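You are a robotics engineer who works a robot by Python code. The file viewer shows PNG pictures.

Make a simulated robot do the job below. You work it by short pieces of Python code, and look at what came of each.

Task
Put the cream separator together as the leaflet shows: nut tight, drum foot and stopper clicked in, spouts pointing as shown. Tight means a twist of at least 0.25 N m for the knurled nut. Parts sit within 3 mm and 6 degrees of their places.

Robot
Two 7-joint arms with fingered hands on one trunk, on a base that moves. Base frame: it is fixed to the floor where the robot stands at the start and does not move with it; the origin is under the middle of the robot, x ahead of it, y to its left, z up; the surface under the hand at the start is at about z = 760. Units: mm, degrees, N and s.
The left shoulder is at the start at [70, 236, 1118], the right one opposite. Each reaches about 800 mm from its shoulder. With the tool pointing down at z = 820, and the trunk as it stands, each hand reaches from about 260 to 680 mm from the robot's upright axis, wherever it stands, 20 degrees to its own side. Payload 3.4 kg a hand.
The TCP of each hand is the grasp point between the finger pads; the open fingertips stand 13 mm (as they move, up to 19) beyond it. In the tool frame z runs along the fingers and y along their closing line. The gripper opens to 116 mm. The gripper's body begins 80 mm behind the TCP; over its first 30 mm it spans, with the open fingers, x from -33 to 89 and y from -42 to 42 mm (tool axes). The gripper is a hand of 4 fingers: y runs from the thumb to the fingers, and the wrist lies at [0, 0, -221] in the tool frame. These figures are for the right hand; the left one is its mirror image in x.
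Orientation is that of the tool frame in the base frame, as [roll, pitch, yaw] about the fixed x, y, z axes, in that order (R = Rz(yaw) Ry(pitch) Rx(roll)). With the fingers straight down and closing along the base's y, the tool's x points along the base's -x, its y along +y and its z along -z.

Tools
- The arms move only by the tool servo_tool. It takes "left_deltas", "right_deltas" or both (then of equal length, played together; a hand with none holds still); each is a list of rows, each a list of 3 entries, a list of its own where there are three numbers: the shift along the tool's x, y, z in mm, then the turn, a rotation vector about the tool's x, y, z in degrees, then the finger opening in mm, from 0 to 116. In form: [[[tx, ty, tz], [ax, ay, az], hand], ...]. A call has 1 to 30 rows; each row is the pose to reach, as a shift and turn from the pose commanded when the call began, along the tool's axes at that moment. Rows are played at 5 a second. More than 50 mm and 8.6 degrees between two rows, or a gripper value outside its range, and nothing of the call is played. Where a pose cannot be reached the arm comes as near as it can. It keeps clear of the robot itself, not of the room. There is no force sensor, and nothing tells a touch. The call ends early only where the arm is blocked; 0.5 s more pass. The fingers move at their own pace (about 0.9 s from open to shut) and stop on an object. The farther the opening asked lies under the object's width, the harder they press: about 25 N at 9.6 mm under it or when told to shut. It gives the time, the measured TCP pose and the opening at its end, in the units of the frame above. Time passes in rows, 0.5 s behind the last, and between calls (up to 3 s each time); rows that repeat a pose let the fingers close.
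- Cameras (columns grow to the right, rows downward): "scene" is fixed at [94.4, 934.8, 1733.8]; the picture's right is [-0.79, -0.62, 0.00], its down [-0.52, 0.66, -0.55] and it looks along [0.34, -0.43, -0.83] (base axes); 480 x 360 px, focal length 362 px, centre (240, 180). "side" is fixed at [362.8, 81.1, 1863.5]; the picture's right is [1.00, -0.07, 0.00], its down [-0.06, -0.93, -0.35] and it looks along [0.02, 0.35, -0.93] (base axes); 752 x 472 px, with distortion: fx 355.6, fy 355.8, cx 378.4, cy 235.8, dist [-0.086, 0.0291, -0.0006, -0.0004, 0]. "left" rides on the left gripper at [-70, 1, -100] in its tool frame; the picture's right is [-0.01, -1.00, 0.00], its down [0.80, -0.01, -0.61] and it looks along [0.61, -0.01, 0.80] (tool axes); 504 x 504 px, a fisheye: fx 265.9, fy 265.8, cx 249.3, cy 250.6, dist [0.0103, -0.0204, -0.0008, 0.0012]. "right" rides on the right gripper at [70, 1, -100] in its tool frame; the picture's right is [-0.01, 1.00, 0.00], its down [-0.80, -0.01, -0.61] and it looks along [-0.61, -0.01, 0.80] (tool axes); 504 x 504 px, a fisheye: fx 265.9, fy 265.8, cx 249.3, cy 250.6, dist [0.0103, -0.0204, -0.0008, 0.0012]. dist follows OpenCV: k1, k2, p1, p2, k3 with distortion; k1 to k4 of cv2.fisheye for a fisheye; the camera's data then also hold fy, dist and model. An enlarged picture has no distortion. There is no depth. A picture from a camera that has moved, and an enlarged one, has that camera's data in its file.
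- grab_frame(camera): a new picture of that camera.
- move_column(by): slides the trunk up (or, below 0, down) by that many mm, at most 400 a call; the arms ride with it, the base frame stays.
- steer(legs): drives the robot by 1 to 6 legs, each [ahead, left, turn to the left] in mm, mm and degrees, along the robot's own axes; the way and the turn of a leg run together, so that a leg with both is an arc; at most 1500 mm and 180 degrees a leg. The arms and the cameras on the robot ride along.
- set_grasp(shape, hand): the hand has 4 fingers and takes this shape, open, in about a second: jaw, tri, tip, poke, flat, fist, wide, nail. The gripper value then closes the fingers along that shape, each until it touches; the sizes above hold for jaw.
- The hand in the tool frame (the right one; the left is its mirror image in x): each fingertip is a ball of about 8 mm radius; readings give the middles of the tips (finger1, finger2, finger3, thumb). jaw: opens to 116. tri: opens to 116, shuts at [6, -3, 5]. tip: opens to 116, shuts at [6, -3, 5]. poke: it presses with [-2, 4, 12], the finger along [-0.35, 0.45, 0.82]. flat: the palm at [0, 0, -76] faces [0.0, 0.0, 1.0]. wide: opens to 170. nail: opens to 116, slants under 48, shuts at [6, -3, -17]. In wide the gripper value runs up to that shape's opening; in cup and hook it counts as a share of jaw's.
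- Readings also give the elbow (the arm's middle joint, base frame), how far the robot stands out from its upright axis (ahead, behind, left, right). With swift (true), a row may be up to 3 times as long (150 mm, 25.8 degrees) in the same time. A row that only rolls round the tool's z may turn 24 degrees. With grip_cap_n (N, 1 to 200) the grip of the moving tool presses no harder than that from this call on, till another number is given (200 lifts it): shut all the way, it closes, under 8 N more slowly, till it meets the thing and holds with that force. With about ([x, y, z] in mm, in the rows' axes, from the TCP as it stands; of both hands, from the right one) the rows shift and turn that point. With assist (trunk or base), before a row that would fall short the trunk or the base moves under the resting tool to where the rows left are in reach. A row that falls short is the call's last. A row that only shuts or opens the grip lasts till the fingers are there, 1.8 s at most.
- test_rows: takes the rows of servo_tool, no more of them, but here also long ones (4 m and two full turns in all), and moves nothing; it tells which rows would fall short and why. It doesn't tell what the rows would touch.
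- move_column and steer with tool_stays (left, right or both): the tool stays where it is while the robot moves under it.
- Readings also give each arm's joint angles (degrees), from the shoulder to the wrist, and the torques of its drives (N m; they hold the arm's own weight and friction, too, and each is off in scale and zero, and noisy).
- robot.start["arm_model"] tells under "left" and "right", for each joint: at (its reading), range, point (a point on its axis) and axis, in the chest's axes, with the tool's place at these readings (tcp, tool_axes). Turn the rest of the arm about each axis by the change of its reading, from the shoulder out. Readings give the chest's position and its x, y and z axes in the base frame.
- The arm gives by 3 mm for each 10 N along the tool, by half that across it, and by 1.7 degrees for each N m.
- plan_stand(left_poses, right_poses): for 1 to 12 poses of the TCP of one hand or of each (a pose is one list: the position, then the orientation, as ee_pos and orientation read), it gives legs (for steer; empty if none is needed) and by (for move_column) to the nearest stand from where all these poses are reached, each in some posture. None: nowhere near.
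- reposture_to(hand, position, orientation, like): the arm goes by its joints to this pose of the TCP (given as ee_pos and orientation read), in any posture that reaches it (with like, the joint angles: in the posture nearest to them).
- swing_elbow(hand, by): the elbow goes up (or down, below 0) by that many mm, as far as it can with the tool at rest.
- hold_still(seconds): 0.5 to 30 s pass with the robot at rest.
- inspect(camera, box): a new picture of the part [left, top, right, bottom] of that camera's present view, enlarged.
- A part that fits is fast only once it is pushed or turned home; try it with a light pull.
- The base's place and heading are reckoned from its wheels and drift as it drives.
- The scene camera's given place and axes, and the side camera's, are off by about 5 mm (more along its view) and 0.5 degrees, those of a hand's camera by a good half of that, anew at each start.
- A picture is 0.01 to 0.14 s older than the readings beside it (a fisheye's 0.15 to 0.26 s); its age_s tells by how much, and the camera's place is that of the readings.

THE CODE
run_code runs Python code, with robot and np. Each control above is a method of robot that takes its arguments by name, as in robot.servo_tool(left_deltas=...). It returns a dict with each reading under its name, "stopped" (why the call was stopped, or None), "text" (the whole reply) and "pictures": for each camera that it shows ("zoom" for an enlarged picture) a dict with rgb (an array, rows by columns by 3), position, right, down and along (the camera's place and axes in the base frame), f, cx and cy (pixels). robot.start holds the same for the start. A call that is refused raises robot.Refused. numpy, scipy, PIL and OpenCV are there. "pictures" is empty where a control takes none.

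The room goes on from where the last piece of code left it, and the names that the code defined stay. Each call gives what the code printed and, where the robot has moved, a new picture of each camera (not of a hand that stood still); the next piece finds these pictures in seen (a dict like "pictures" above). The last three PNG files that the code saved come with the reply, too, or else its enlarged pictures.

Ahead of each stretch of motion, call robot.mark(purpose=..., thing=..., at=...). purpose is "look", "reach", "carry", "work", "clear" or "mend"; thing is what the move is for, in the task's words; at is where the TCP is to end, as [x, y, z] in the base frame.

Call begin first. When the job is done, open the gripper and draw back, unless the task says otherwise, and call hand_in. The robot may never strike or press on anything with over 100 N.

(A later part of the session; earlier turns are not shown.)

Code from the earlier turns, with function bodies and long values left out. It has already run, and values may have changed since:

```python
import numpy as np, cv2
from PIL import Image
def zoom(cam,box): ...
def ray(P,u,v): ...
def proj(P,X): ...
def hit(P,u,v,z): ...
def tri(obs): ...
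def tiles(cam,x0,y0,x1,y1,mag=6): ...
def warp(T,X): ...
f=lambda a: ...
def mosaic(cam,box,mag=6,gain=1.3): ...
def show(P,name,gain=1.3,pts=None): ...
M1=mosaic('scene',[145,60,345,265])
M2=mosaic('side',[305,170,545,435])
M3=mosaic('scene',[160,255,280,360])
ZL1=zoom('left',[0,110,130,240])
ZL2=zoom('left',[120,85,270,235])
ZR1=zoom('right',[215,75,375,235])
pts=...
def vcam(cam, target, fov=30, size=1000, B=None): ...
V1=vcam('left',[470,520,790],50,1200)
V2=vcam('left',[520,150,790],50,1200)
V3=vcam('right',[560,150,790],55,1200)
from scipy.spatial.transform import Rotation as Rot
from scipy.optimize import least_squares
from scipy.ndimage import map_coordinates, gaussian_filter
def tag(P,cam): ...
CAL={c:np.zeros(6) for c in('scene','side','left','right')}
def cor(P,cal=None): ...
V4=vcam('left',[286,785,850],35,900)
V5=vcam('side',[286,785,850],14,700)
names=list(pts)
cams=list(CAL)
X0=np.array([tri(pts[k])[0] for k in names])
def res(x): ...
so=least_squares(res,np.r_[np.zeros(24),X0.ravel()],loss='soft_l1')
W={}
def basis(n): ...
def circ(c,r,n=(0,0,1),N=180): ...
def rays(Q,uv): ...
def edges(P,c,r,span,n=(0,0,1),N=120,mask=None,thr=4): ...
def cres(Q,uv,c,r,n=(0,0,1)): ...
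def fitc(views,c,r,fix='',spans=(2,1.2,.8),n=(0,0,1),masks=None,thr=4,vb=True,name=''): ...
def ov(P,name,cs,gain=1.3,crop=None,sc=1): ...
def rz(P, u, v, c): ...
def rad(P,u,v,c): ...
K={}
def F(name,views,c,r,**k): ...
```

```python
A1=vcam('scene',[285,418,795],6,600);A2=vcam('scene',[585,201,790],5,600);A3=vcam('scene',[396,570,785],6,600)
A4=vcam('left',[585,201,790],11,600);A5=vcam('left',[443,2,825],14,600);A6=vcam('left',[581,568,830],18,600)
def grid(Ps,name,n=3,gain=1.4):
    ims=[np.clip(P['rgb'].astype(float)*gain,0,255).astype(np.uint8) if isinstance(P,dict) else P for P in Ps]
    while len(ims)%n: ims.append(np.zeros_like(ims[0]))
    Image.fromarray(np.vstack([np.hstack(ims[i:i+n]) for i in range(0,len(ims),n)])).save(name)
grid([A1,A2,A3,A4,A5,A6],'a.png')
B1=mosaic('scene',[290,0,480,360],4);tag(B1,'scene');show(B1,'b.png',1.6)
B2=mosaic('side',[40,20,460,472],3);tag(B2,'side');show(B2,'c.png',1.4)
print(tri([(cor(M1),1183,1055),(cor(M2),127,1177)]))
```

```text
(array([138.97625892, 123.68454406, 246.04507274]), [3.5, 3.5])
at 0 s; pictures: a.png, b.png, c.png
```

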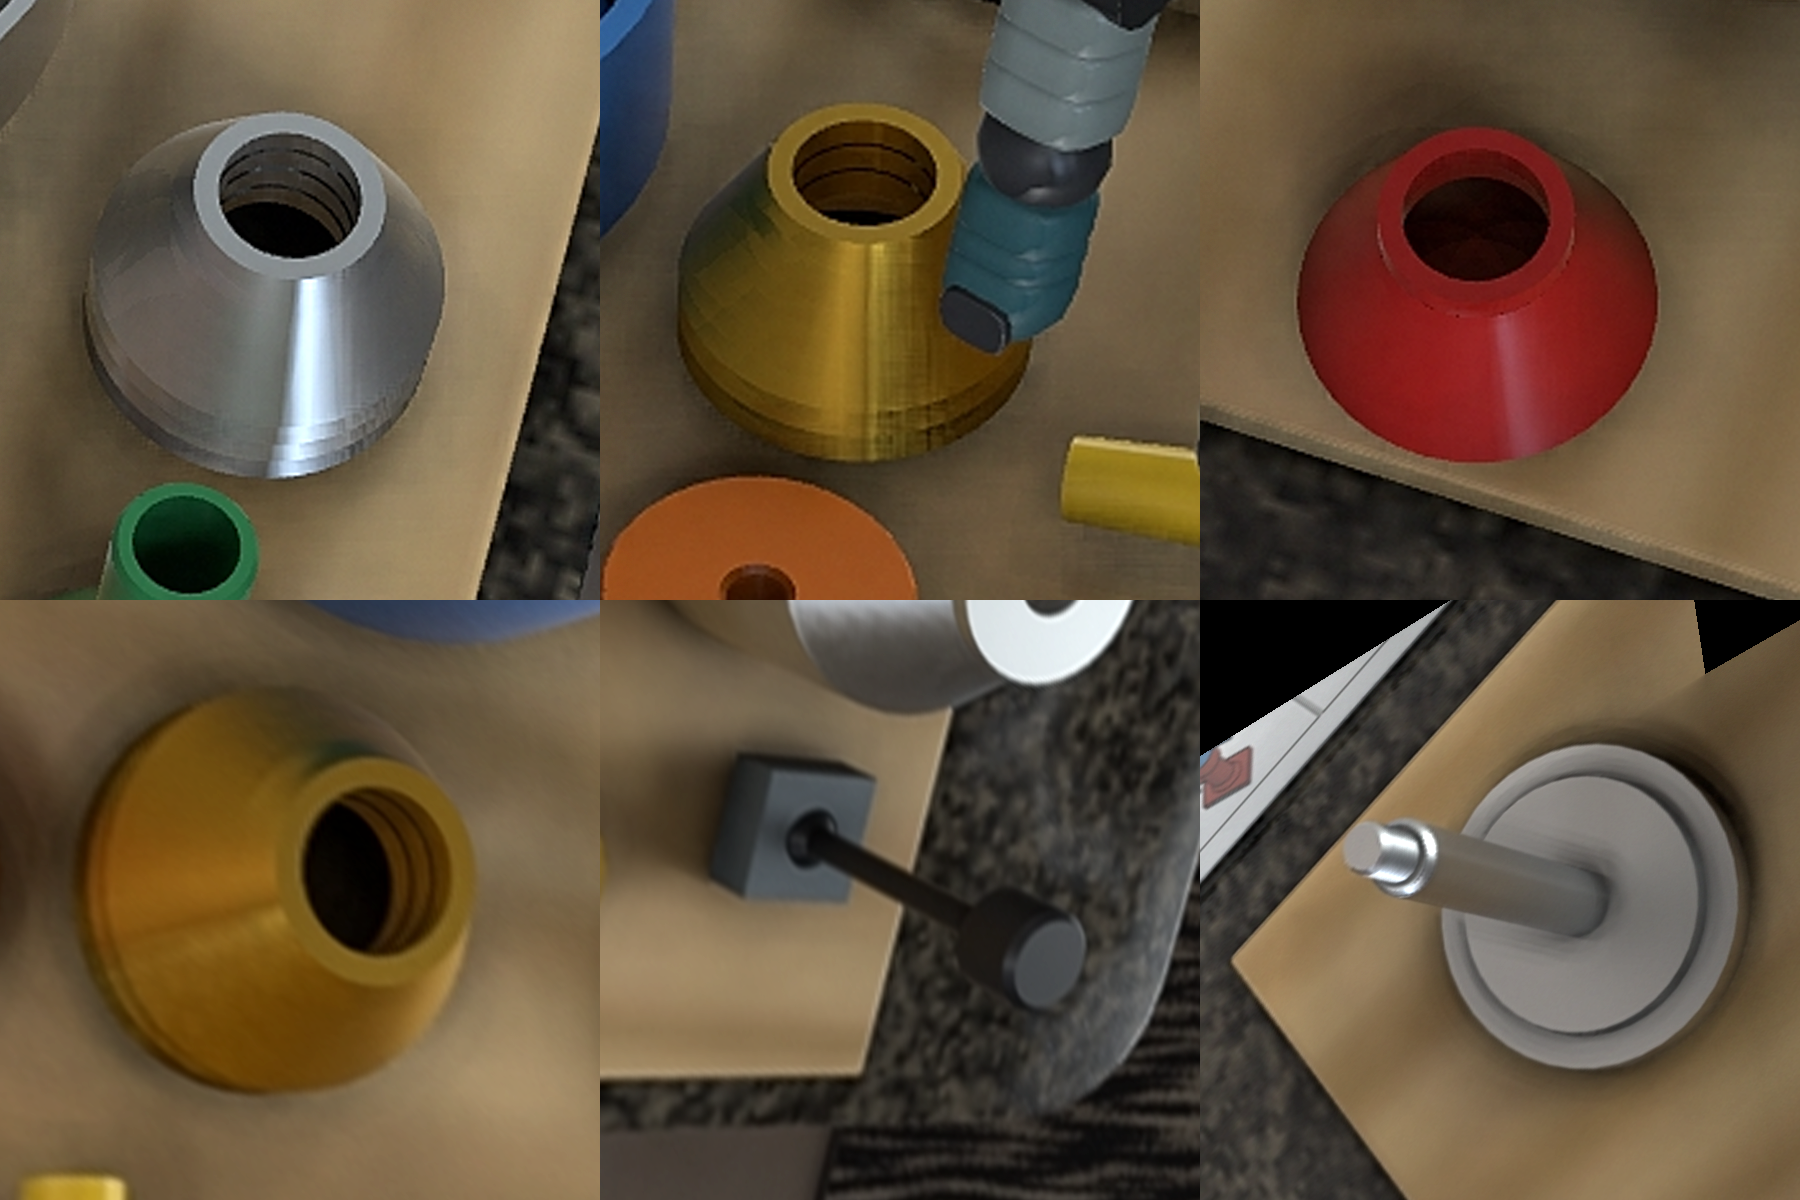

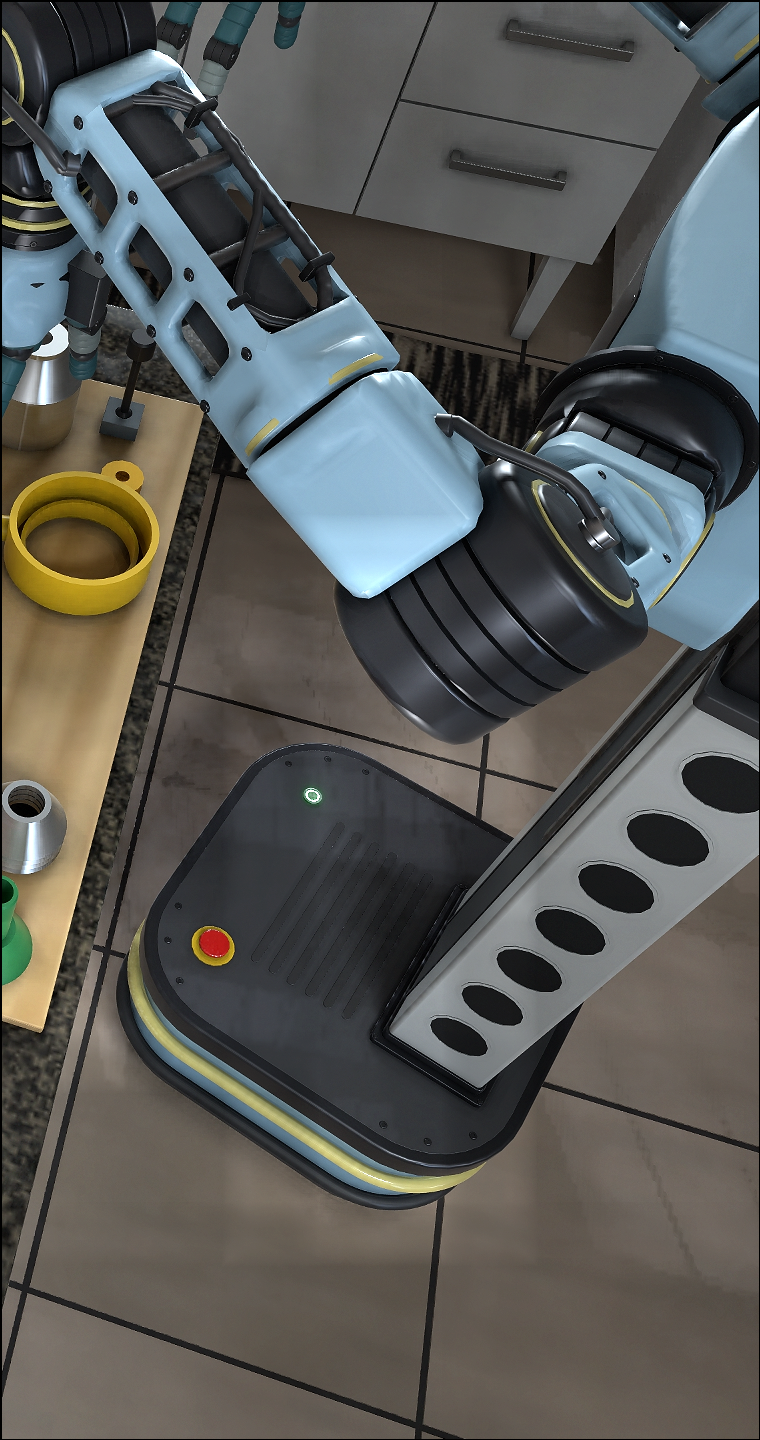

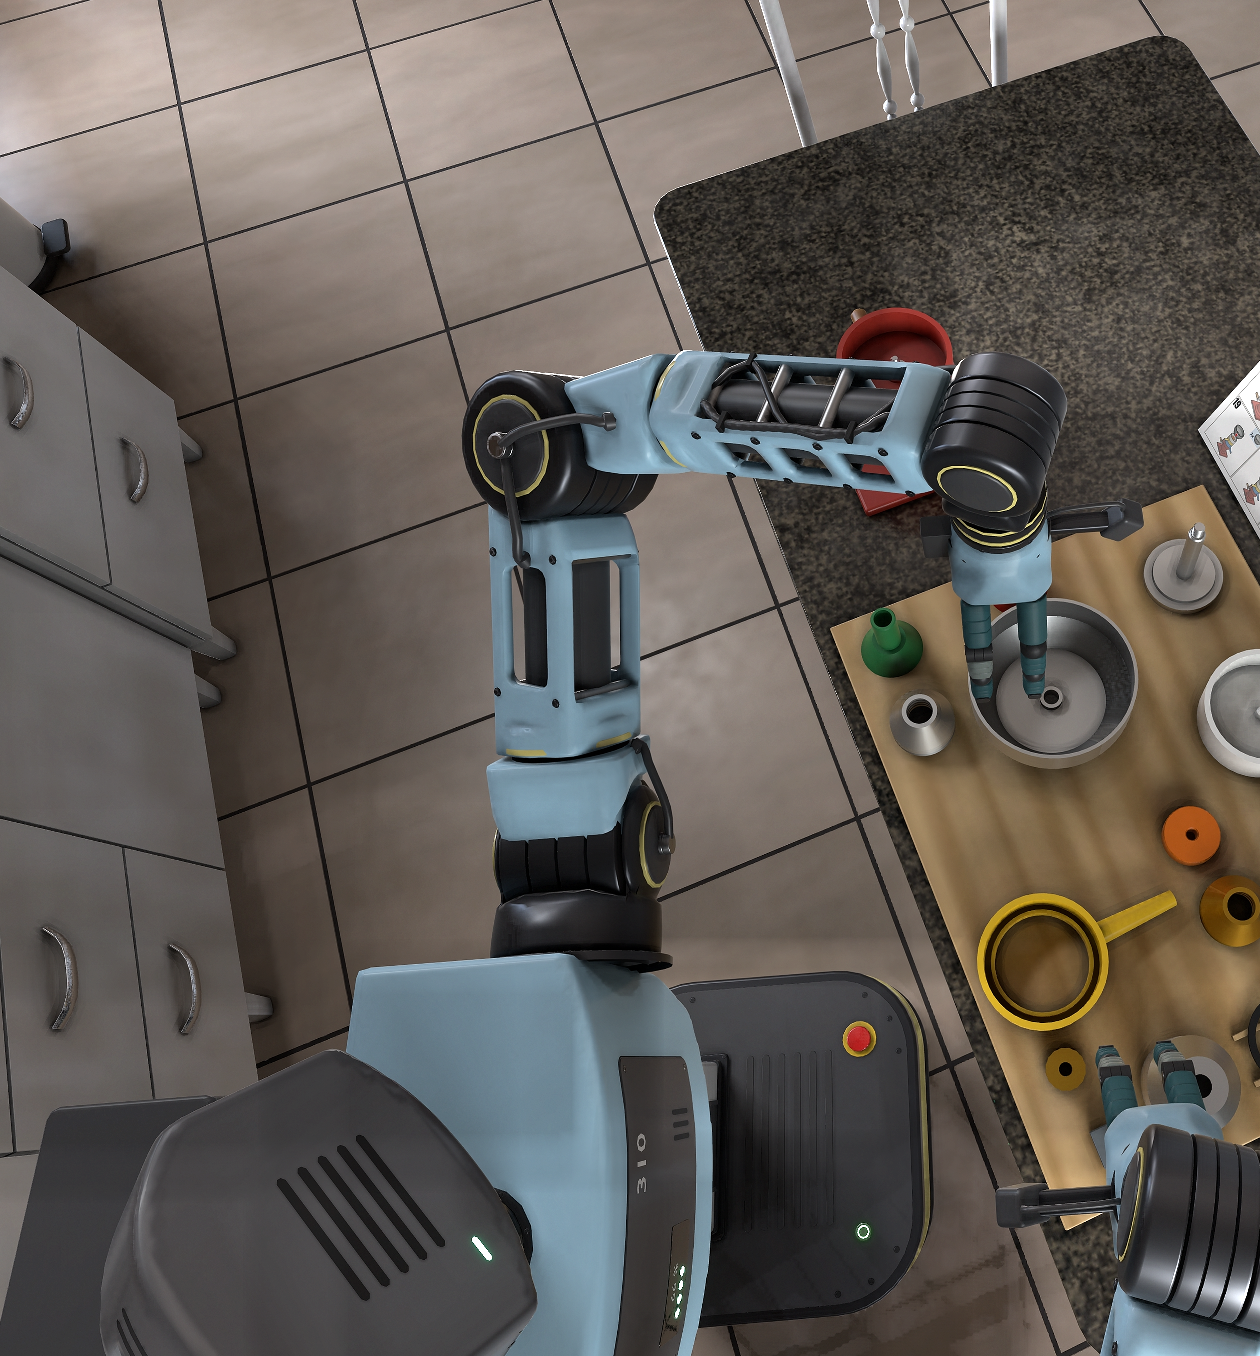

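```python
TH=np.arctan2(*(W['B']-W['A']+W['C']-W['D'])[[1,0]]);print(np.degrees(TH))
U=np.array([np.cos(TH),np.sin(TH),0]);Vv=np.array([-np.sin(TH),np.cos(TH),0])
def uvz(X): X=np.array(X,float)[:3];return np.array([(X-W['A'])@U,(X-W['A'])@Vv,X[2]]).round(1)
for p in[(660,190),(1185,35),(800,600),(1035,1250)]:print('table',uvz(hit(cor(B2),*p,762)))
for p in[(930,1130),(800,975),(800,1318)]:print('chassis',hit(cor(B2),*p,200).round())
print('torso',hit(cor(B2),711,1150,1050).round(),hit(cor(B2),711,1150,950).round())
print('disc rim',rz(A3,457,300,K['red_o']),rz(A3,98,300,K['red_o']),rz(A1,444,290,K['steel_o']),rz(A1,90,270,K['steel_o']))
F('red_b',[M1,V1,A3],np.r_[K['red_o'][:2],768.5],33,fix='xy')
F('green_b',[M1,V1,M2],np.r_[K['green_o'][:2],768.5],33,fix='xy')
F('hood_s',[V2,V3],np.r_[K['hood_o'][:2],828],42,fix='xy',spans=(4,2,1))
AM=robot.start['arm_model']
def fk(h,q,full=False):
    m=AM[h];T=np.eye(4);Ts=[]
    for i in range(7):
        a=np.array(m['axis'][i]);a=a/np.linalg.norm(a);p=np.array(m['point'][i])
        Ts.append((T[:3,:3]@p+T[:3,3],T[:3,:3]@a))
        R=cv2.Rodrigues(a*np.radians(q[i]-m['at'][i]))[0];M=np.eye(4);M[:3,:3]=R;M[:3,3]=p-R@p;T=T@M
    p=T[:3,:3]@np.array(m['tcp'])+T[:3,3];R=T[:3,:3]@np.array(m['tool_axes']).T
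    return (p,R,Ts) if full else (p,R)
def Rd(yaw): return Rot.from_euler('xyz',[180,0,yaw],degrees=True).as_matrix()
def ik(h,p,R,q0=None,axis_only=False):
    rg=np.array(AM[h]['range']);q0=np.array(AM[h]['at'] if q0 is None else q0,float);q0=np.clip(q0,rg[:,0]+1.1,rg[:,1]-1.1)
    mid=rg.mean(1);hw=(rg[:,1]-rg[:,0])/2
    def r(q):
        pp,RR=fk(h,q);e=(RR[:,2]-R[:,2])*300 if axis_only else Rot.from_matrix(RR@R.T).as_rotvec()*300
        return np.r_[pp-p,e,((q-mid)/hw)**3*1.0]
    s=least_squares(r,q0,bounds=(rg[:,0]+1,rg[:,1]-1),max_nfev=60);return s.x,np.linalg.norm(s.fun[:6])
PARTS={'foot':(K['foot_o'],870),'ring':(K['ring_o'],783),'green':(K['green_o'],840),'steel':(K['steel_o'],785),'brass':(K['brass_o'],785),'red':(K['red_o'],785),'hood':(K['hood_o'],815),'nut':(K['nut_o'],782),'blue':(K['blue_o'],800),'yel':(K['yel_o'],790),'ch':(K['ch_o'],800),'float':(K['float_o'],782),'tank':(K['tank_o'],825),'stop':(K['stop_o'],868),'stand':(K['stand_o'],930),'standhi':(K['stand_o'],1060)}
for k,(c,z) in PARTS.items():print(k,uvz(c))
def reach(u0,v0,hd,zc,hands=('left','right')):
    o=W['A']+u0*U+v0*Vv;o[2]=zc;Rb=Rot.from_euler('z',TH+np.radians(hd)).as_matrix()
    for h in hands:
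        s=''
        for k,(c,z) in PARTS.items():
            p=Rb.T@(np.r_[c[:2],z]-o);q,e=ik(h,p,Rd(180),axis_only=True);s+=f' {k}:{"ok" if e<1.5 else int(e)}(e{q[3]:.0f},w{q[5]:.0f})'
        print(h,s)
reach(-180,0,0,1118);reach(-180,-450,0,1118,['left'])
```

```text
18.819636688112528
table [  1.8 680.1 762. ]
table [761.9 657.4 762. ]
table [-20.   47.9 762. ]
table [ -32.8 -643.3  762. ]
chassis [228.  -6. 200.]
chassis [ 44. 219. 200.]
chassis [  43. -223.  200.]
torso [ 146.   37. 1050.] [120.  32. 950.]
disc rim (33.5, 771.2) (33.7, 774.8) (32.5, 801.4) (34.0, 774.6)
red_b [396.2 570.5 768.9  33.8] [(107, 0.17), (103, 0.2), (105, 0.16)]
green_b [254.3 508.6 768.3  33.9] [(109, 0.27), (79, 0.36), (102, 0.35)]
hood_s [515.8  46.9 826.3  42.1] [(94, 0.17), (91, 0.17)]
foot [383.1 -97.8 778.7]
ring [ 263.6 -574.4  779.5]
green [ 54.1 -48.7 853.7]
steel [  53.8 -144.   817.9]
brass [ 267.7 -446.5  810.9]
red [208.4 -35.9 803.4]
hood [ 152.7 -570.1  865.3]
nut [  53.8 -514.2  781.9]
blue [ 377.  -468.2  824.2]
yel [  72.  -417.6  814. ]
ch [ 379.  -279.3  824.3]
float [ 260.8 -362.9  786.1]
tank [ 188.7 -174.   853.2]
stop [  69.  -589.3  872.2]
stand [170.6 206.2 905.4]
standhi [170.6 206.2 905.4]
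left  foot:203(e107,w-52) ring:582(e127,w-29) green:116(e143,w-56) steel:210(e142,w-45) brass:472(e125,w-33) red:132(e125,w-48) hood:559(e132,w-31) nut:520(e139,w-31) blue:509(e119,w-32) yel:433(e138,w-35) ch:357(e115,w-38) float:401(e125,w-36) tank:222(e128,w-47) stop:564(e136,w-32) stand:ok(e132,w-70) standhi:ok(e123,w-88)
right  foot:ok(e66,w-86) ring:ok(e65,w-77) green:ok(e139,w-78) steel:15(e143,w-71) brass:ok(e90,w-78) red:ok(e106,w-80) hood:ok(e95,w-68) nut:ok(e119,w-52) blue:ok(e49,w-82) yel:ok(e134,w-53) ch:ok(e71,w-81) float:ok(e102,w-78) tank:ok(e126,w-83) stop:ok(e105,w-70) stand:10(e66,w-89) standhi:17(e58,w-93)
left  foot:ok(e68,w-67) ring:211(e121,w-44) green:ok(e142,w-105) steel:21(e143,w-60) brass:118(e117,w-48) red:ok(e108,w-55) hood:179(e132,w-49) nut:149(e143,w-48) blue:168(e106,w-48) yel:72(e142,w-52) ch:63(e92,w-52) float:61(e114,w-49) tank:ok(e126,w-56) stop:179(e139,w-54) stand:ok(e69,w-100) standhi:ok(e58,w-97)
at 0 s; pictures: none, as the robot has not moved
```

```python
def ikd(h,p,R,q0,axis_only=False,it=60,k0=.15):
    rg=np.array(AM[h]['range']);lo=rg[:,0]+2;hi=rg[:,1]-2;q=np.clip(np.array(q0,float),lo,hi);mid=rg.mean(1);hw=(rg[:,1]-rg[:,0])/2
    for i in range(it):
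        pp,RR,Ts=fk(h,q,True)
        er=np.cross(RR[:,2],R[:,2]) if axis_only else cv2.Rodrigues(R@RR.T)[0].ravel()
        e=np.r_[p-pp,er*300];J=np.array([np.r_[np.cross(a,pp-o),a*300] for o,a in Ts]).T
        if axis_only: J[3:]=(np.eye(3)-np.outer(RR[:,2],RR[:,2]))@J[3:]
        w=1/(1+20*np.abs((q-mid)/hw)**8)
        Jw=J*w;Ji=Jw.T@np.linalg.inv(Jw@J.T+np.eye(6)*(30+np.linalg.norm(e)*10))
        g=-k0*((q-mid)/hw)**5*(i<it-12)
        dq=np.degrees(Ji@e+(np.eye(7)-Ji@J)@g);dq*=min(1,20/max(np.abs(dq).max(),1e-9));q=np.clip(q+dq,lo,hi)
    pp,RR=fk(h,q);er=np.cross(RR[:,2],R[:,2]) if axis_only else cv2.Rodrigues(R@RR.T)[0].ravel()
    return q,np.linalg.norm(np.r_[p-pp,er*300])
def marg(h,q):
    rg=np.array(AM[h]['range']);return np.minimum(q-rg[:,0],rg[:,1]-q)[:6].min()
seeds=[[70,40,-60,90,70,-80,0],[30,80,-30,90,90,-80,0],[100,10,-70,70,100,-90,0]]
def reach2(u0,v0,hd,zc,h='right',keys=None):
    o=W['A']+u0*U+v0*Vv;o[2]=zc;Rb=Rot.from_euler('z',TH+np.radians(hd)).as_matrix();out={}
    for k,(c,z) in PARTS.items():
        if keys and k not in keys: continue
        p=Rb.T@(np.r_[c[:2],z]-o)
        if k=='standhi':p[2]-=80
        q,e=ikd(h,p,Rd(180),seeds[0],True,40);out[k]=(e,marg(h,q),q,p)
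    return out
import time;t=time.time()
for cfg in[(-200,40,0,1150),(-230,0,15,1150),(-260,-50,25,1150),(-260,-50,25,1200),(-280,-80,35,1180),(-300,-50,35,1150)]:
    o=reach2(*cfg);print(cfg,' '.join(f'{k}:{"X%d"%e if e>1.5 else int(m)}/e{q[3]:.0f}' for k,(e,m,q,p) in o.items()))
print(time.time()-t)
P_=[[*c[:2],z,180,0,200] for k,(c,z) in PARTS.items() if k in('foot','ring','green','steel','blue','stop','stand','yel','ch')]
print(robot.plan_stand(right_poses=[[float(a) for a in p] for p in P_])['text'])
```

```text
(-200, 40, 0, 1150) foot:30/e60 ring:34/e37 green:4/e140 steel:X3/e142 brass:38/e75 red:34/e103 hood:47/e79 nut:37/e106 blue:X9/e11 yel:21/e122 ch:34/e57 float:38/e89 tank:23/e120 stop:35/e91 stand:6/e70 standhi:6/e69
(-230, 0, 15, 1150) foot:31/e71 ring:48/e56 green:2/e142 steel:X31/e142 brass:50/e86 red:34/e108 hood:35/e88 nut:22/e112 blue:36/e42 yel:15/e129 ch:35/e71 float:45/e99 tank:17/e126 stop:16/e99 stand:19/e72 standhi:18/e71
(-260, -50, 25, 1150) foot:30/e70 ring:49/e66 green:5/e139 steel:X23/e142 brass:47/e91 red:35/e106 hood:25/e95 nut:17/e118 blue:39/e52 yel:11/e133 ch:36/e74 float:41/e102 tank:17/e127 stop:7/e106 stand:23/e65 standhi:22/e64
(-260, -50, 25, 1200) foot:33/e67 ring:44/e58 green:9/e134 steel:6/e138 brass:53/e85 red:37/e100 hood:32/e90 nut:28/e112 blue:40/e43 yel:17/e127 ch:41/e68 float:47/e96 tank:22/e122 stop:14/e103 stand:22/e64 standhi:23/e65
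(-280, -80, 35, 1180) foot:32/e73 ring:38/e64 green:6/e138 steel:X2/e142 brass:41/e90 red:37/e105 hood:20/e94 nut:19/e115 blue:49/e52 yel:13/e130 ch:43/e74 float:42/e101 tank:17/e126 stop:6/e105 stand:30/e67 standhi:28/e67
(-300, -50, 35, 1150) foot:30/e70 ring:36/e52 green:2/e142 steel:X30/e142 brass:41/e84 red:36/e108 hood:20/e86 nut:14/e110 blue:34/e36 yel:15/e127 ch:39/e69 float:42/e97 tank:18/e126 stop:5/e97 stand:29/e73 standhi:27/e72
1.4921069145202637
legs: [[75.0, 375.0, 0.0], [0.0, 0.0, 60.0]]
by: 100.0
at 0 s; pictures: scene, side
```

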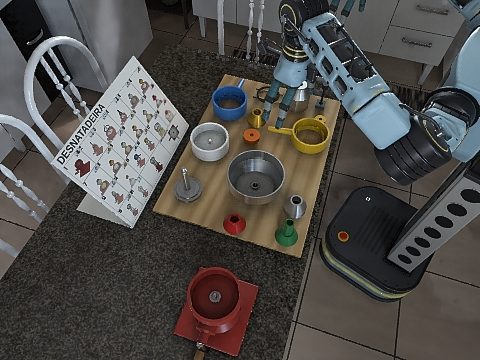

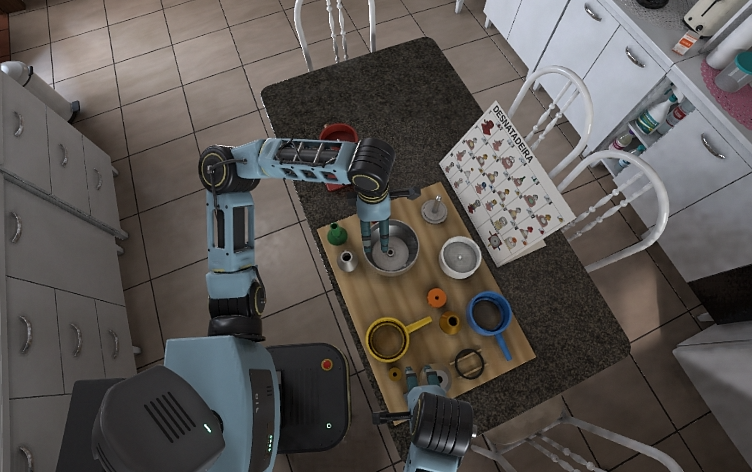

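```python
for p in[(260,1005),(215,690),(190,450)]:print('cabinet foot',uvz(hit(cor(B2),*p,50)))
best=[]
for u0 in(-320,-295,-270):
  for v0 in(-110,-80,-50,-20):
    for hd in(15,25,35):
      for zc in(1190,1230):
        o=reach2(u0,v0,hd,zc,keys=('foot','ring','green','steel','blue','stop','stand','yel'))
        sc=min(min(m,(q[3]-20)*.7)-e*3 for e,m,q,p in o.values());best.append((round(sc,1),u0,v0,hd,zc))
best.sort(reverse=True);print(best[:10])
for b in best[:3]:
    o=reach2(*b[1:]);print(b,' '.join(f'{k}:{"X%d"%e if e>1.5 else int(m)}/e{q[3]:.0f}' for k,(e,m,q,p) in o.items()))
```

```text
cabinet foot [-1078.9    64.4    50. ]
cabinet foot [-1068.9   643.3    50. ]
cabinet foot [-1042.8  1172.6    50. ]
[(np.float64(13.9), -295, -110, 35, 1230), (np.float64(11.9), -270, -80, 25, 1230), (np.float64(11.7), -270, -110, 35, 1230), (np.float64(9.1), -270, -80, 35, 1230), (np.float64(8.8), -320, -110, 35, 1190), (np.float64(8.7), -270, -80, 25, 1190), (np.float64(8.0), -295, -110, 35, 1190), (np.float64(6.9), -270, -50, 35, 1230), (np.float64(6.4), -295, -80, 35, 1230), (np.float64(6.0), -270, -50, 25, 1190)]
(np.float64(13.9), -295, -110, 35, 1230) foot:35/e58 ring:30/e59 green:18/e125 steel:14/e129 brass:52/e83 red:40/e91 hood:31/e92 nut:31/e112 blue:38/e40 yel:19/e125 ch:45/e61 float:51/e93 tank:28/e116 stop:13/e106 stand:23/e47 standhi:24/e50
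(np.float64(11.9), -270, -80, 25, 1230) foot:35/e55 ring:50/e58 green:19/e125 steel:15/e129 brass:60/e82 red:39/e89 hood:38/e91 nut:32/e112 blue:35/e37 yel:19/e124 ch:43/e59 float:52/e92 tank:29/e114 stop:19/e106 stand:12/e45 standhi:13/e48
(np.float64(11.7), -270, -110, 35, 1230) foot:35/e68 ring:32/e67 green:15/e128 steel:11/e132 brass:48/e90 red:40/e96 hood:29/e96 nut:29/e115 blue:52/e54 yel:15/e128 ch:47/e71 float:45/e99 tank:23/e121 stop:11/e109 stand:24/e54 standhi:25/e57
at 0 s; pictures: none, as the robot has not moved
```

```python
o=W['A']+(-285)*U+(-85)*Vv;th=TH+np.radians(30)
d=o[:2]-np.array([2.3,1.0]);Mx=np.array([[np.sin(th),-(1-np.cos(th))],[1-np.cos(th),np.sin(th)]])/th
al=np.linalg.solve(Mx,d);print(o,np.degrees(th),al)
tcp=o[:2]+Rot.from_euler('z',th).as_matrix()[:2,:2]@np.array([435.5,7.6])
robot.mark(purpose='reach',thing='drum foot',at=[float(tcp[0]),float(tcp[1]),1135.])
r=robot.steer(legs=[[float(al[0]),float(al[1]),float(np.degrees(th))]]);print(r['text'])
```

```text
[-54.96835916 364.86640067 767.91015272] 48.819636688112524 [101.25771803 365.97918787]
time_s: 3.3
left_ee_pos: [-120.2, 907.1, 1140.6]
left_orientation: [179.9, -0.1, -130.4]
left_grip_width: 116.0
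left_shape: jaw
left_fingertips: [[-18.7, 66.2, 4.9], [18.6, 65.5, 5.6], [19.6, -65.8, 5.0], [-19.3, -66.0, 5.5]]
left_joint angles: [0.7, 119.0, 24.0, 99.2, 124.1, -106.5, 110.4]
left_joint torques: [6.65, 9.55, 3.77, -2.64, -0.24, 0.08, -0.05]
left_elbow: [-359.1, 742.2, 1261.6]
right_ee_pos: [215.3, 708.4, 1134.4]
right_orientation: [-179.9, -0.1, -130.3]
right_grip_width: 115.7
right_shape: jaw
right_fingertips: [[19.5, 65.6, 4.8], [-19.8, 66.7, 4.9], [-18.9, -66.1, 4.8], [19.4, -66.4, 5.3]]
right_joint angles: [110.2, 6.9, -71.4, 72.3, 104.2, -115.3, -18.0]
right_joint torques: [11.23, 0.84, 5.55, -0.99, 0.05, 0.02, -0.03]
right_elbow: [334.1, 461.4, 1221.1]
trunk travel left (down, up): [-625.0, 315.0]
robot x, y, heading: [-61.4, 368.3, 49.7]
stands out: [483.0, 263.0, 543.0, 312.0]
chest position: [-58.5, 371.1, 1119.4]
chest axes: [[0.6468, 0.7627, -0.0024], [-0.7627, 0.6468, -0.001], [0.0008, 0.0024, 1.0]]
at 3 s; pictures: scene, right, left, side
```

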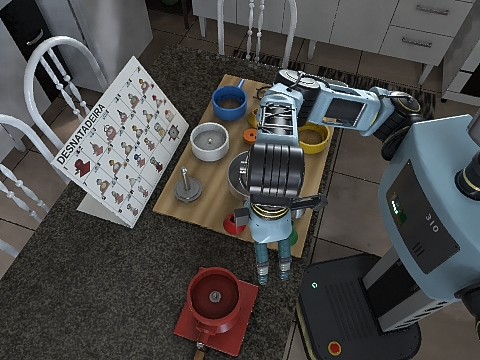

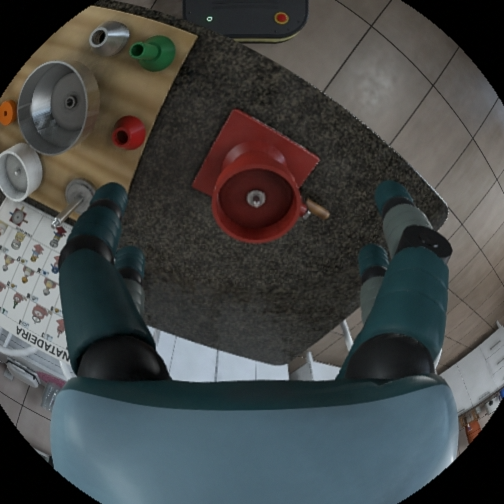

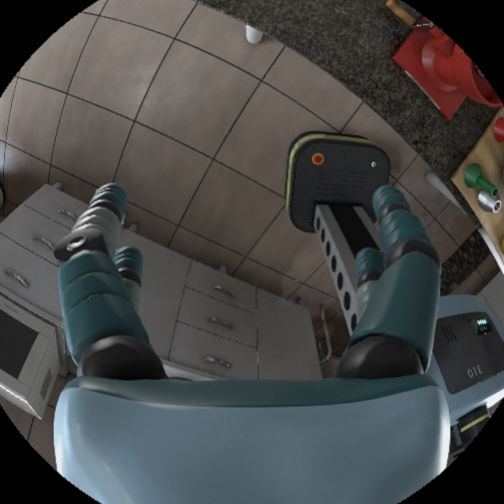

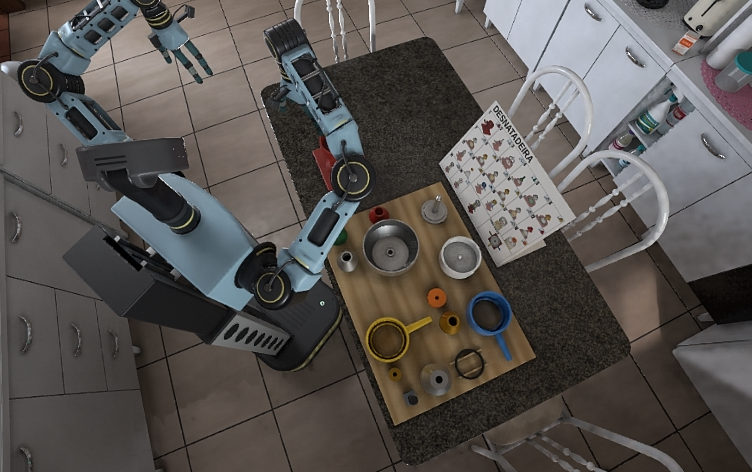

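```python
LAST=r
TT=np.zeros(6);TC=np.array([400.,450,800])   # reported frame -> map frame
def r2m(p,T=None):
    T=TT if T is None else T;return Rot.from_rotvec(np.radians(T[3:])).apply(np.array(p,float)-TC)+TC+T[:3]
def m2r(p): return Rot.from_rotvec(np.radians(TT[3:])).inv().apply(np.array(p,float)-TC-TT[:3])+TC
def cor(P,cal=None,T=None):
    c=(cal or CAL)[P['cam']];B=P['base'];Q={k:P[k] for k in('f','cx','cy')}
    Rw=cv2.Rodrigues(B@np.radians(c[3:]))[0];pos=np.array(P['position'])+B@c[:3]
    if P.get('drv'):
        T=TT if T is None else T;RT=cv2.Rodrigues(np.radians(T[3:]))[0];pos=RT@(pos-TC)+TC+T[:3];Rw=RT@Rw
    if 'adj' in P:
        a=P['adj'];Rw=cv2.Rodrigues(np.radians(a[3:]))[0]@Rw;pos=pos+a[:3]
    Q['position']=pos
    for k in('right','down','along'):Q[k]=Rw@np.array(P[k])
    return Q
def view(cam,target,fov=30,size=900):
    P=vcam(cam,m2r(target[:3]) if cam in('left','right') else target[:3],fov,size)
    if cam in('left','right'):P['drv']=True
    return P
R1=view('right',K['stand_o'],45,1000);R2=view('right',[350,490,800],50,1200);R3=view('left',K['stand_o'],30,800)
ov(R1,'a.png',K.values());ov(R2,'b.png',K.values());ov(R3,'c.png',K.values())
```

```text
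at 3 s; pictures: a.png, b.png, c.png
```

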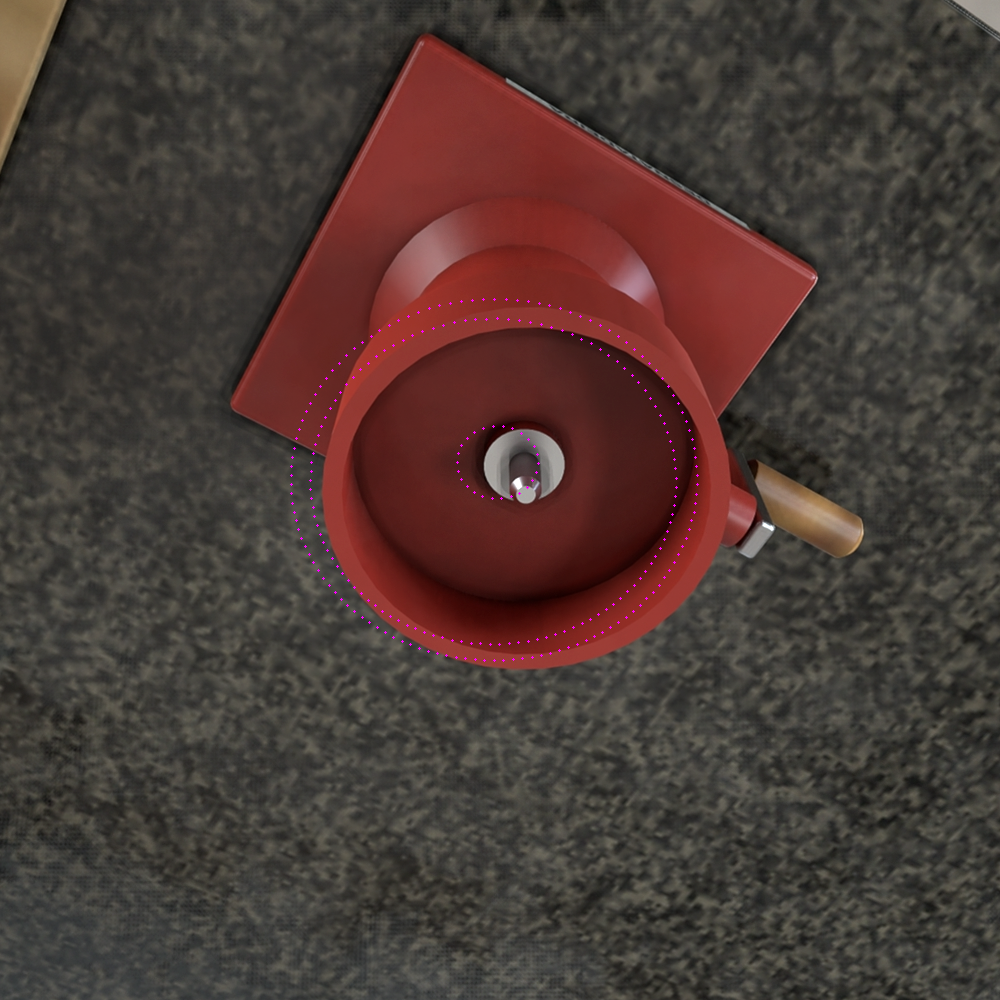

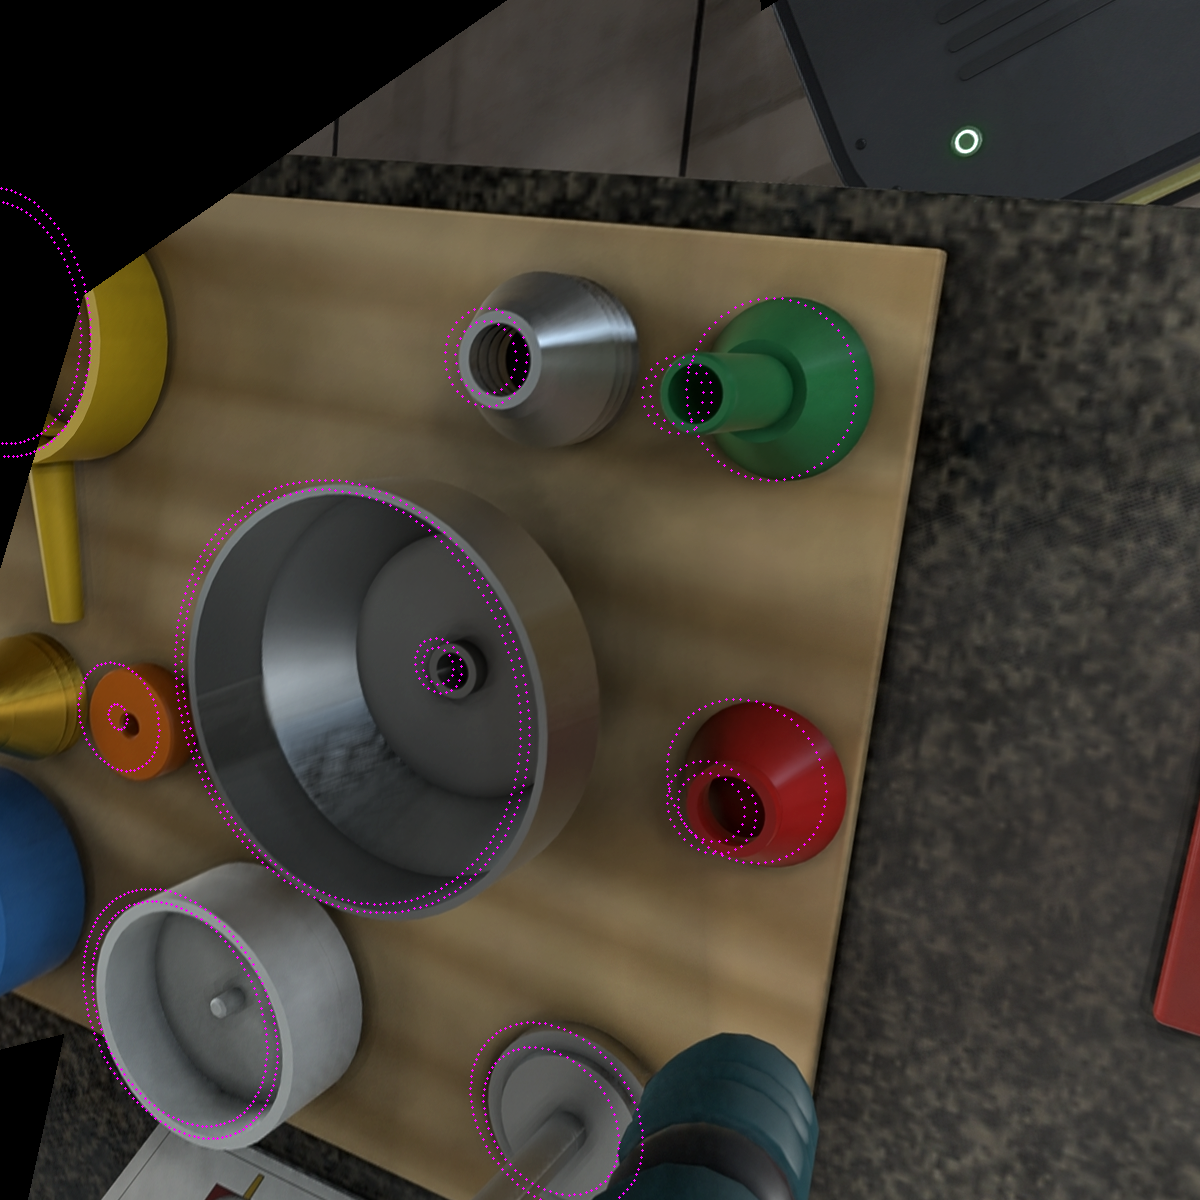

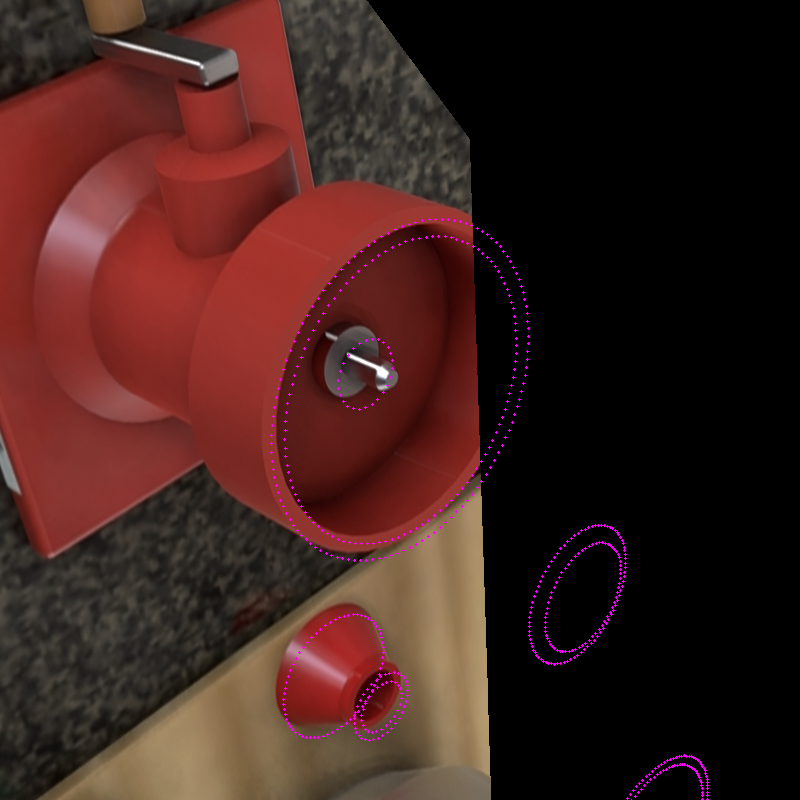

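```python
ob=[(R1,526,494,W['spindle']),(R1,524,465,K['collar'][:3]),(R2,500,359,K['steel_o'][:3]),(R2,696,393,K['green_o'][:3]),(R2,454,670,K['noz_o'][:3]),(R2,729,720+90,K['red_o'][:3]),(R2,129,722,K['float_o'][:3]),(R2,946,252,W['A']),(R3,392,378,W['spindle'])]
def rs(x):
    T=np.array([x[0],x[1],0,0,0,x[2]]);return np.concatenate([proj(cor(P,T=T),X)[0]-[u,v] for P,u,v,X in ob])
s=least_squares(rs,np.zeros(3),loss='soft_l1');print(s.x,s.fun.round(1));TT[:]=[s.x[0],s.x[1],0,0,0,s.x[2]]
GR={'stand_o':'stand','stand_i':'stand','collar':'stand','noz_o':'tank','noz_i':'tank'}
part=lambda k:GR.get(k,k.split('_')[0])
zkey=lambda k:k[:-2] if k.endswith(('_o','_i')) else k
OBS=[]  # (view, circle name, uv)
def collect(P,keys,span=1.5,minn=25,maxmed=.6,vb=False):
    out=[]
    for k in keys:
        c=K[k];uv=proj(cor(P),c[:3])[0];n=P['rgb'].shape
        if (np.array(c[:3])-cor(P)['position'])@cor(P)['along']<0 or not(-100<uv[0]<n[1]+100 and -100<uv[1]<n[0]+100):continue
        e=edges(P,c[:3],c[3],span,N=72)
        if len(e):
            inside=(e[:,0]>3)&(e[:,1]>3)&(e[:,0]<n[1]-4)&(e[:,1]<n[0]-4);e=e[inside]
        if len(e)<minn:continue
        Q=cor(P);s=least_squares(lambda d:cres(Q,e,c[:3]+np.r_[d,0],c[3]),np.zeros(2),loss='cauchy',f_scale=.2)
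        good=np.abs(s.fun)<.35
        if vb:print(k,len(e),good.sum(),s.x.round(2))
        if good.sum()>=minn and good.mean()>.6: out.append((P,k,e[good]))
    return out
def BA(OBS,vb=True,freeadj=True):
    ks=sorted({k for P,k,e in OBS});ps=sorted({part(k) for k in ks});zs=sorted({zkey(k) for k in ks});cams=list(CAL)
    poses={}
    for P,k,e in OBS:
        if P['cam'] in('left','right'): poses.setdefault((P['cam'],)+tuple(np.round(P['position'],1)),[]).append(P)
    pk=list(poses);pid={id(P):i for i,k in enumerate(pk) for P in poses[k]}
    x0=np.r_[np.concatenate([CAL[c] for c in cams]),TT,np.concatenate([[K[k][:2] for k in ks if part(k)==p][0] for p in ps]),[[K[k][2] for k in ks if zkey(k)==z][0] for z in zs],[K[k][3] for k in ks],np.zeros(6*len(pk))]
    i1=30;i2=i1+2*len(ps);i3=i2+len(zs);i4=i3+len(ks)
    def un(x):
        cal={c:x[6*i:6*i+6] for i,c in enumerate(cams)};Kk={k:np.r_[x[i1+2*ps.index(part(k)):][:2],x[i2+zs.index(zkey(k))],x[i3+i]] for i,k in enumerate(ks)}
        return cal,x[24:30],Kk,x[i4:].reshape(-1,6)
    def rs(x):
        cal,T,Kk,ad=un(x);r=[];Qc={}
        for P,k,e in OBS:
            if id(P) not in Qc:
                if id(P) in pid:P['adj']=ad[pid[id(P)]]
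                Qc[id(P)]=cor(P,cal,T)
            r.append(cres(Qc[id(P)],e,Kk[k][:3],Kk[k][3])/.45)
        for c in cams:r.append(cal[c]/(np.array([4,4,7,.4,.4,.4]) if c in('scene','side') else np.array([2,2,3,.25,.25,.25])))
        r.append(T/[20,20,.7,.08,.08,2]);r.append((ad/[.3,.3,.3,.06,.06,.06]).ravel())
        return np.concatenate(r)
    s=least_squares(rs,x0,method='lm');rs(s.x);cal,T,Kk,ad=un(s.x)
    for c in cams:CAL[c]=cal[c].copy()
    TT[:]=T;K.update(Kk);cov=np.linalg.inv(s.jac.T@s.jac);sd=np.sqrt(np.diag(cov))
    if vb:
        for i,c in enumerate(cams):print(c,CAL[c].round(2),'+-',sd[6*i:6*i+6].round(2))
        print('T',TT.round(2),sd[24:30].round(2),'rms',np.sqrt(np.mean(s.fun**2)).round(2)*.45,len(OBS))
        print('adj',np.abs(ad).max(0).round(2))
    return ad
F('stand_o',[M3,R1,R3],K['stand_o'][:3],62,spans=(3,1.5,.8));F('stand_i',[M3,R1,R3],K['stand_o'][:3],56)
VIEWS=[M1,M2,M3,V1,V2,V3,V4,R1,R2,R3]
for it in range(2):
    OBS=sum([collect(P,list(K)) for P in VIEWS],[]);ad=BA(OBS)
for k in K:print(k,K[k].round(1),sum(1 for o in OBS if o[1]==k))
```

```text
[ 2.80608138 -7.39269867 -0.52321519] [-1.  -0.8 -0.3  0.1  0.5 -0.6  0.4  0.4 -0.6 -0.6  2.2 -0.3  1.2  1.8
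 -6.2 -1.5  1.  -2.7]
stand_o [281.4 788.2 909.5  61.9] [(89, 0.12), (99, 0.08), (19, 0.44)]
stand_i [281.4 788.2 909.3  55.8] [(120, 0.09), (120, 0.08), (37, 0.47)]
scene [-2.96 -5.01  7.6  -0.47  0.52  0.31] +- [2.22 2.12 3.77 0.02 0.07 0.11]
side [ 0.46  1.13 12.79  0.14 -0.11  0.38] +- [1.53 1.42 3.12 0.03 0.05 0.12]
left [ 1.26  3.26  3.49  0.1   0.   -0.09] +- [1.44 1.54 1.56 0.06 0.09 0.11]
right [ 1.84  1.54  2.2   0.01  0.37 -0.02] +- [1.67 1.52 1.65 0.06 0.09 0.11]
T [  6.74 -13.59   0.12  -0.04   0.    -0.6 ] [2.43 2.88 0.44 0.05 0.06 0.08] rms 0.1305 126
adj [0.14 0.07 0.02 0.03 0.03 0.02]
scene [-3.05 -5.19  7.89 -0.47  0.54  0.3 ] +- [2.21 2.11 3.77 0.02 0.07 0.11]
side [ 0.65  1.21 12.99  0.15 -0.12  0.39] +- [1.53 1.42 3.11 0.03 0.05 0.12]
left [ 1.03  3.27  3.41  0.07  0.03 -0.06] +- [1.44 1.53 1.56 0.05 0.09 0.11]
right [ 1.65  1.44  2.13  0.01  0.4  -0.02] +- [1.67 1.52 1.65 0.05 0.09 0.11]
T [  6.57 -13.66   0.31  -0.07  -0.    -0.64] [2.42 2.88 0.43 0.05 0.05 0.06] rms 0.12600000000000003 128
adj [0.23 0.28 0.05 0.05 0.02 0.01]
stand_o [283.1 781.9 912.1  61.2] 3
stand_i [283.1 781.9 912.1  55.2] 4
collar [283.1 781.9 887.1  13. ] 4
blue_o [692.  216.2 829.2  61.2] 3
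blue_i [692.  216.2 829.2  55.2] 3
yel_o [390.4 166.1 819.3  61.2] 4
yel_i [390.4 166.1 819.3  55.2] 4
ch_o [633.5 393.5 829.2  61.2] 4
ch_i [633.5 393.5 829.2  55.2] 4
tank_o [422.  431.2 857.9  84. ] 4
tank_i [422.  431.2 857.9  80.4] 4
noz_o [422.  431.2 791.7  11.9] 4
noz_i [422.  431.2 791.7   8. ] 4
steel_o [286.3 416.2 823.1  17.9] 4
steel_i [286.3 416.2 823.1  13.3] 4
brass_o [582.8 201.5 816.1  17.9] 4
brass_i [582.8 201.5 816.1  13.2] 4
red_o [396.5 566.5 808.2  17.8] 3
red_i [396.5 566.5 808.2  13.3] 4
green_o [256.1 505.1 857.9  12.1] 2
green_i [256.1 505.1 857.9   9.3] 3
ring_o [619.8  80.7 785.4  42.5] 4
ring_i [619.8  80.7 785.4  35.6] 4
nut_o [404.2  70.  787.8  18.5] 4
nut_i [404.2  70.  787.8   6. ] 4
hood_o [514.4  49.2 869.8  23.8] 4
hood_i [514.4  49.2 869.8   9.3] 4
float_o [549.7 277.2 791.3  27.8] 3
float_i [549.7 277.2 791.3   6.6] 3
stop_o [442.3   4.5 876.5  11.8] 2
foot_boss [579.6 564.5 787.6  34.1] 4
foot_o [579.6 564.5 783.7  43.5] 4
red_b [396.5 566.5 773.8  33.5] 4
green_b [256.1 505.1 773.8  33.5] 4
hood_s [514.4  49.2 831.2  41.5] 3
at 3 s; pictures: none, as the robot has not moved
```

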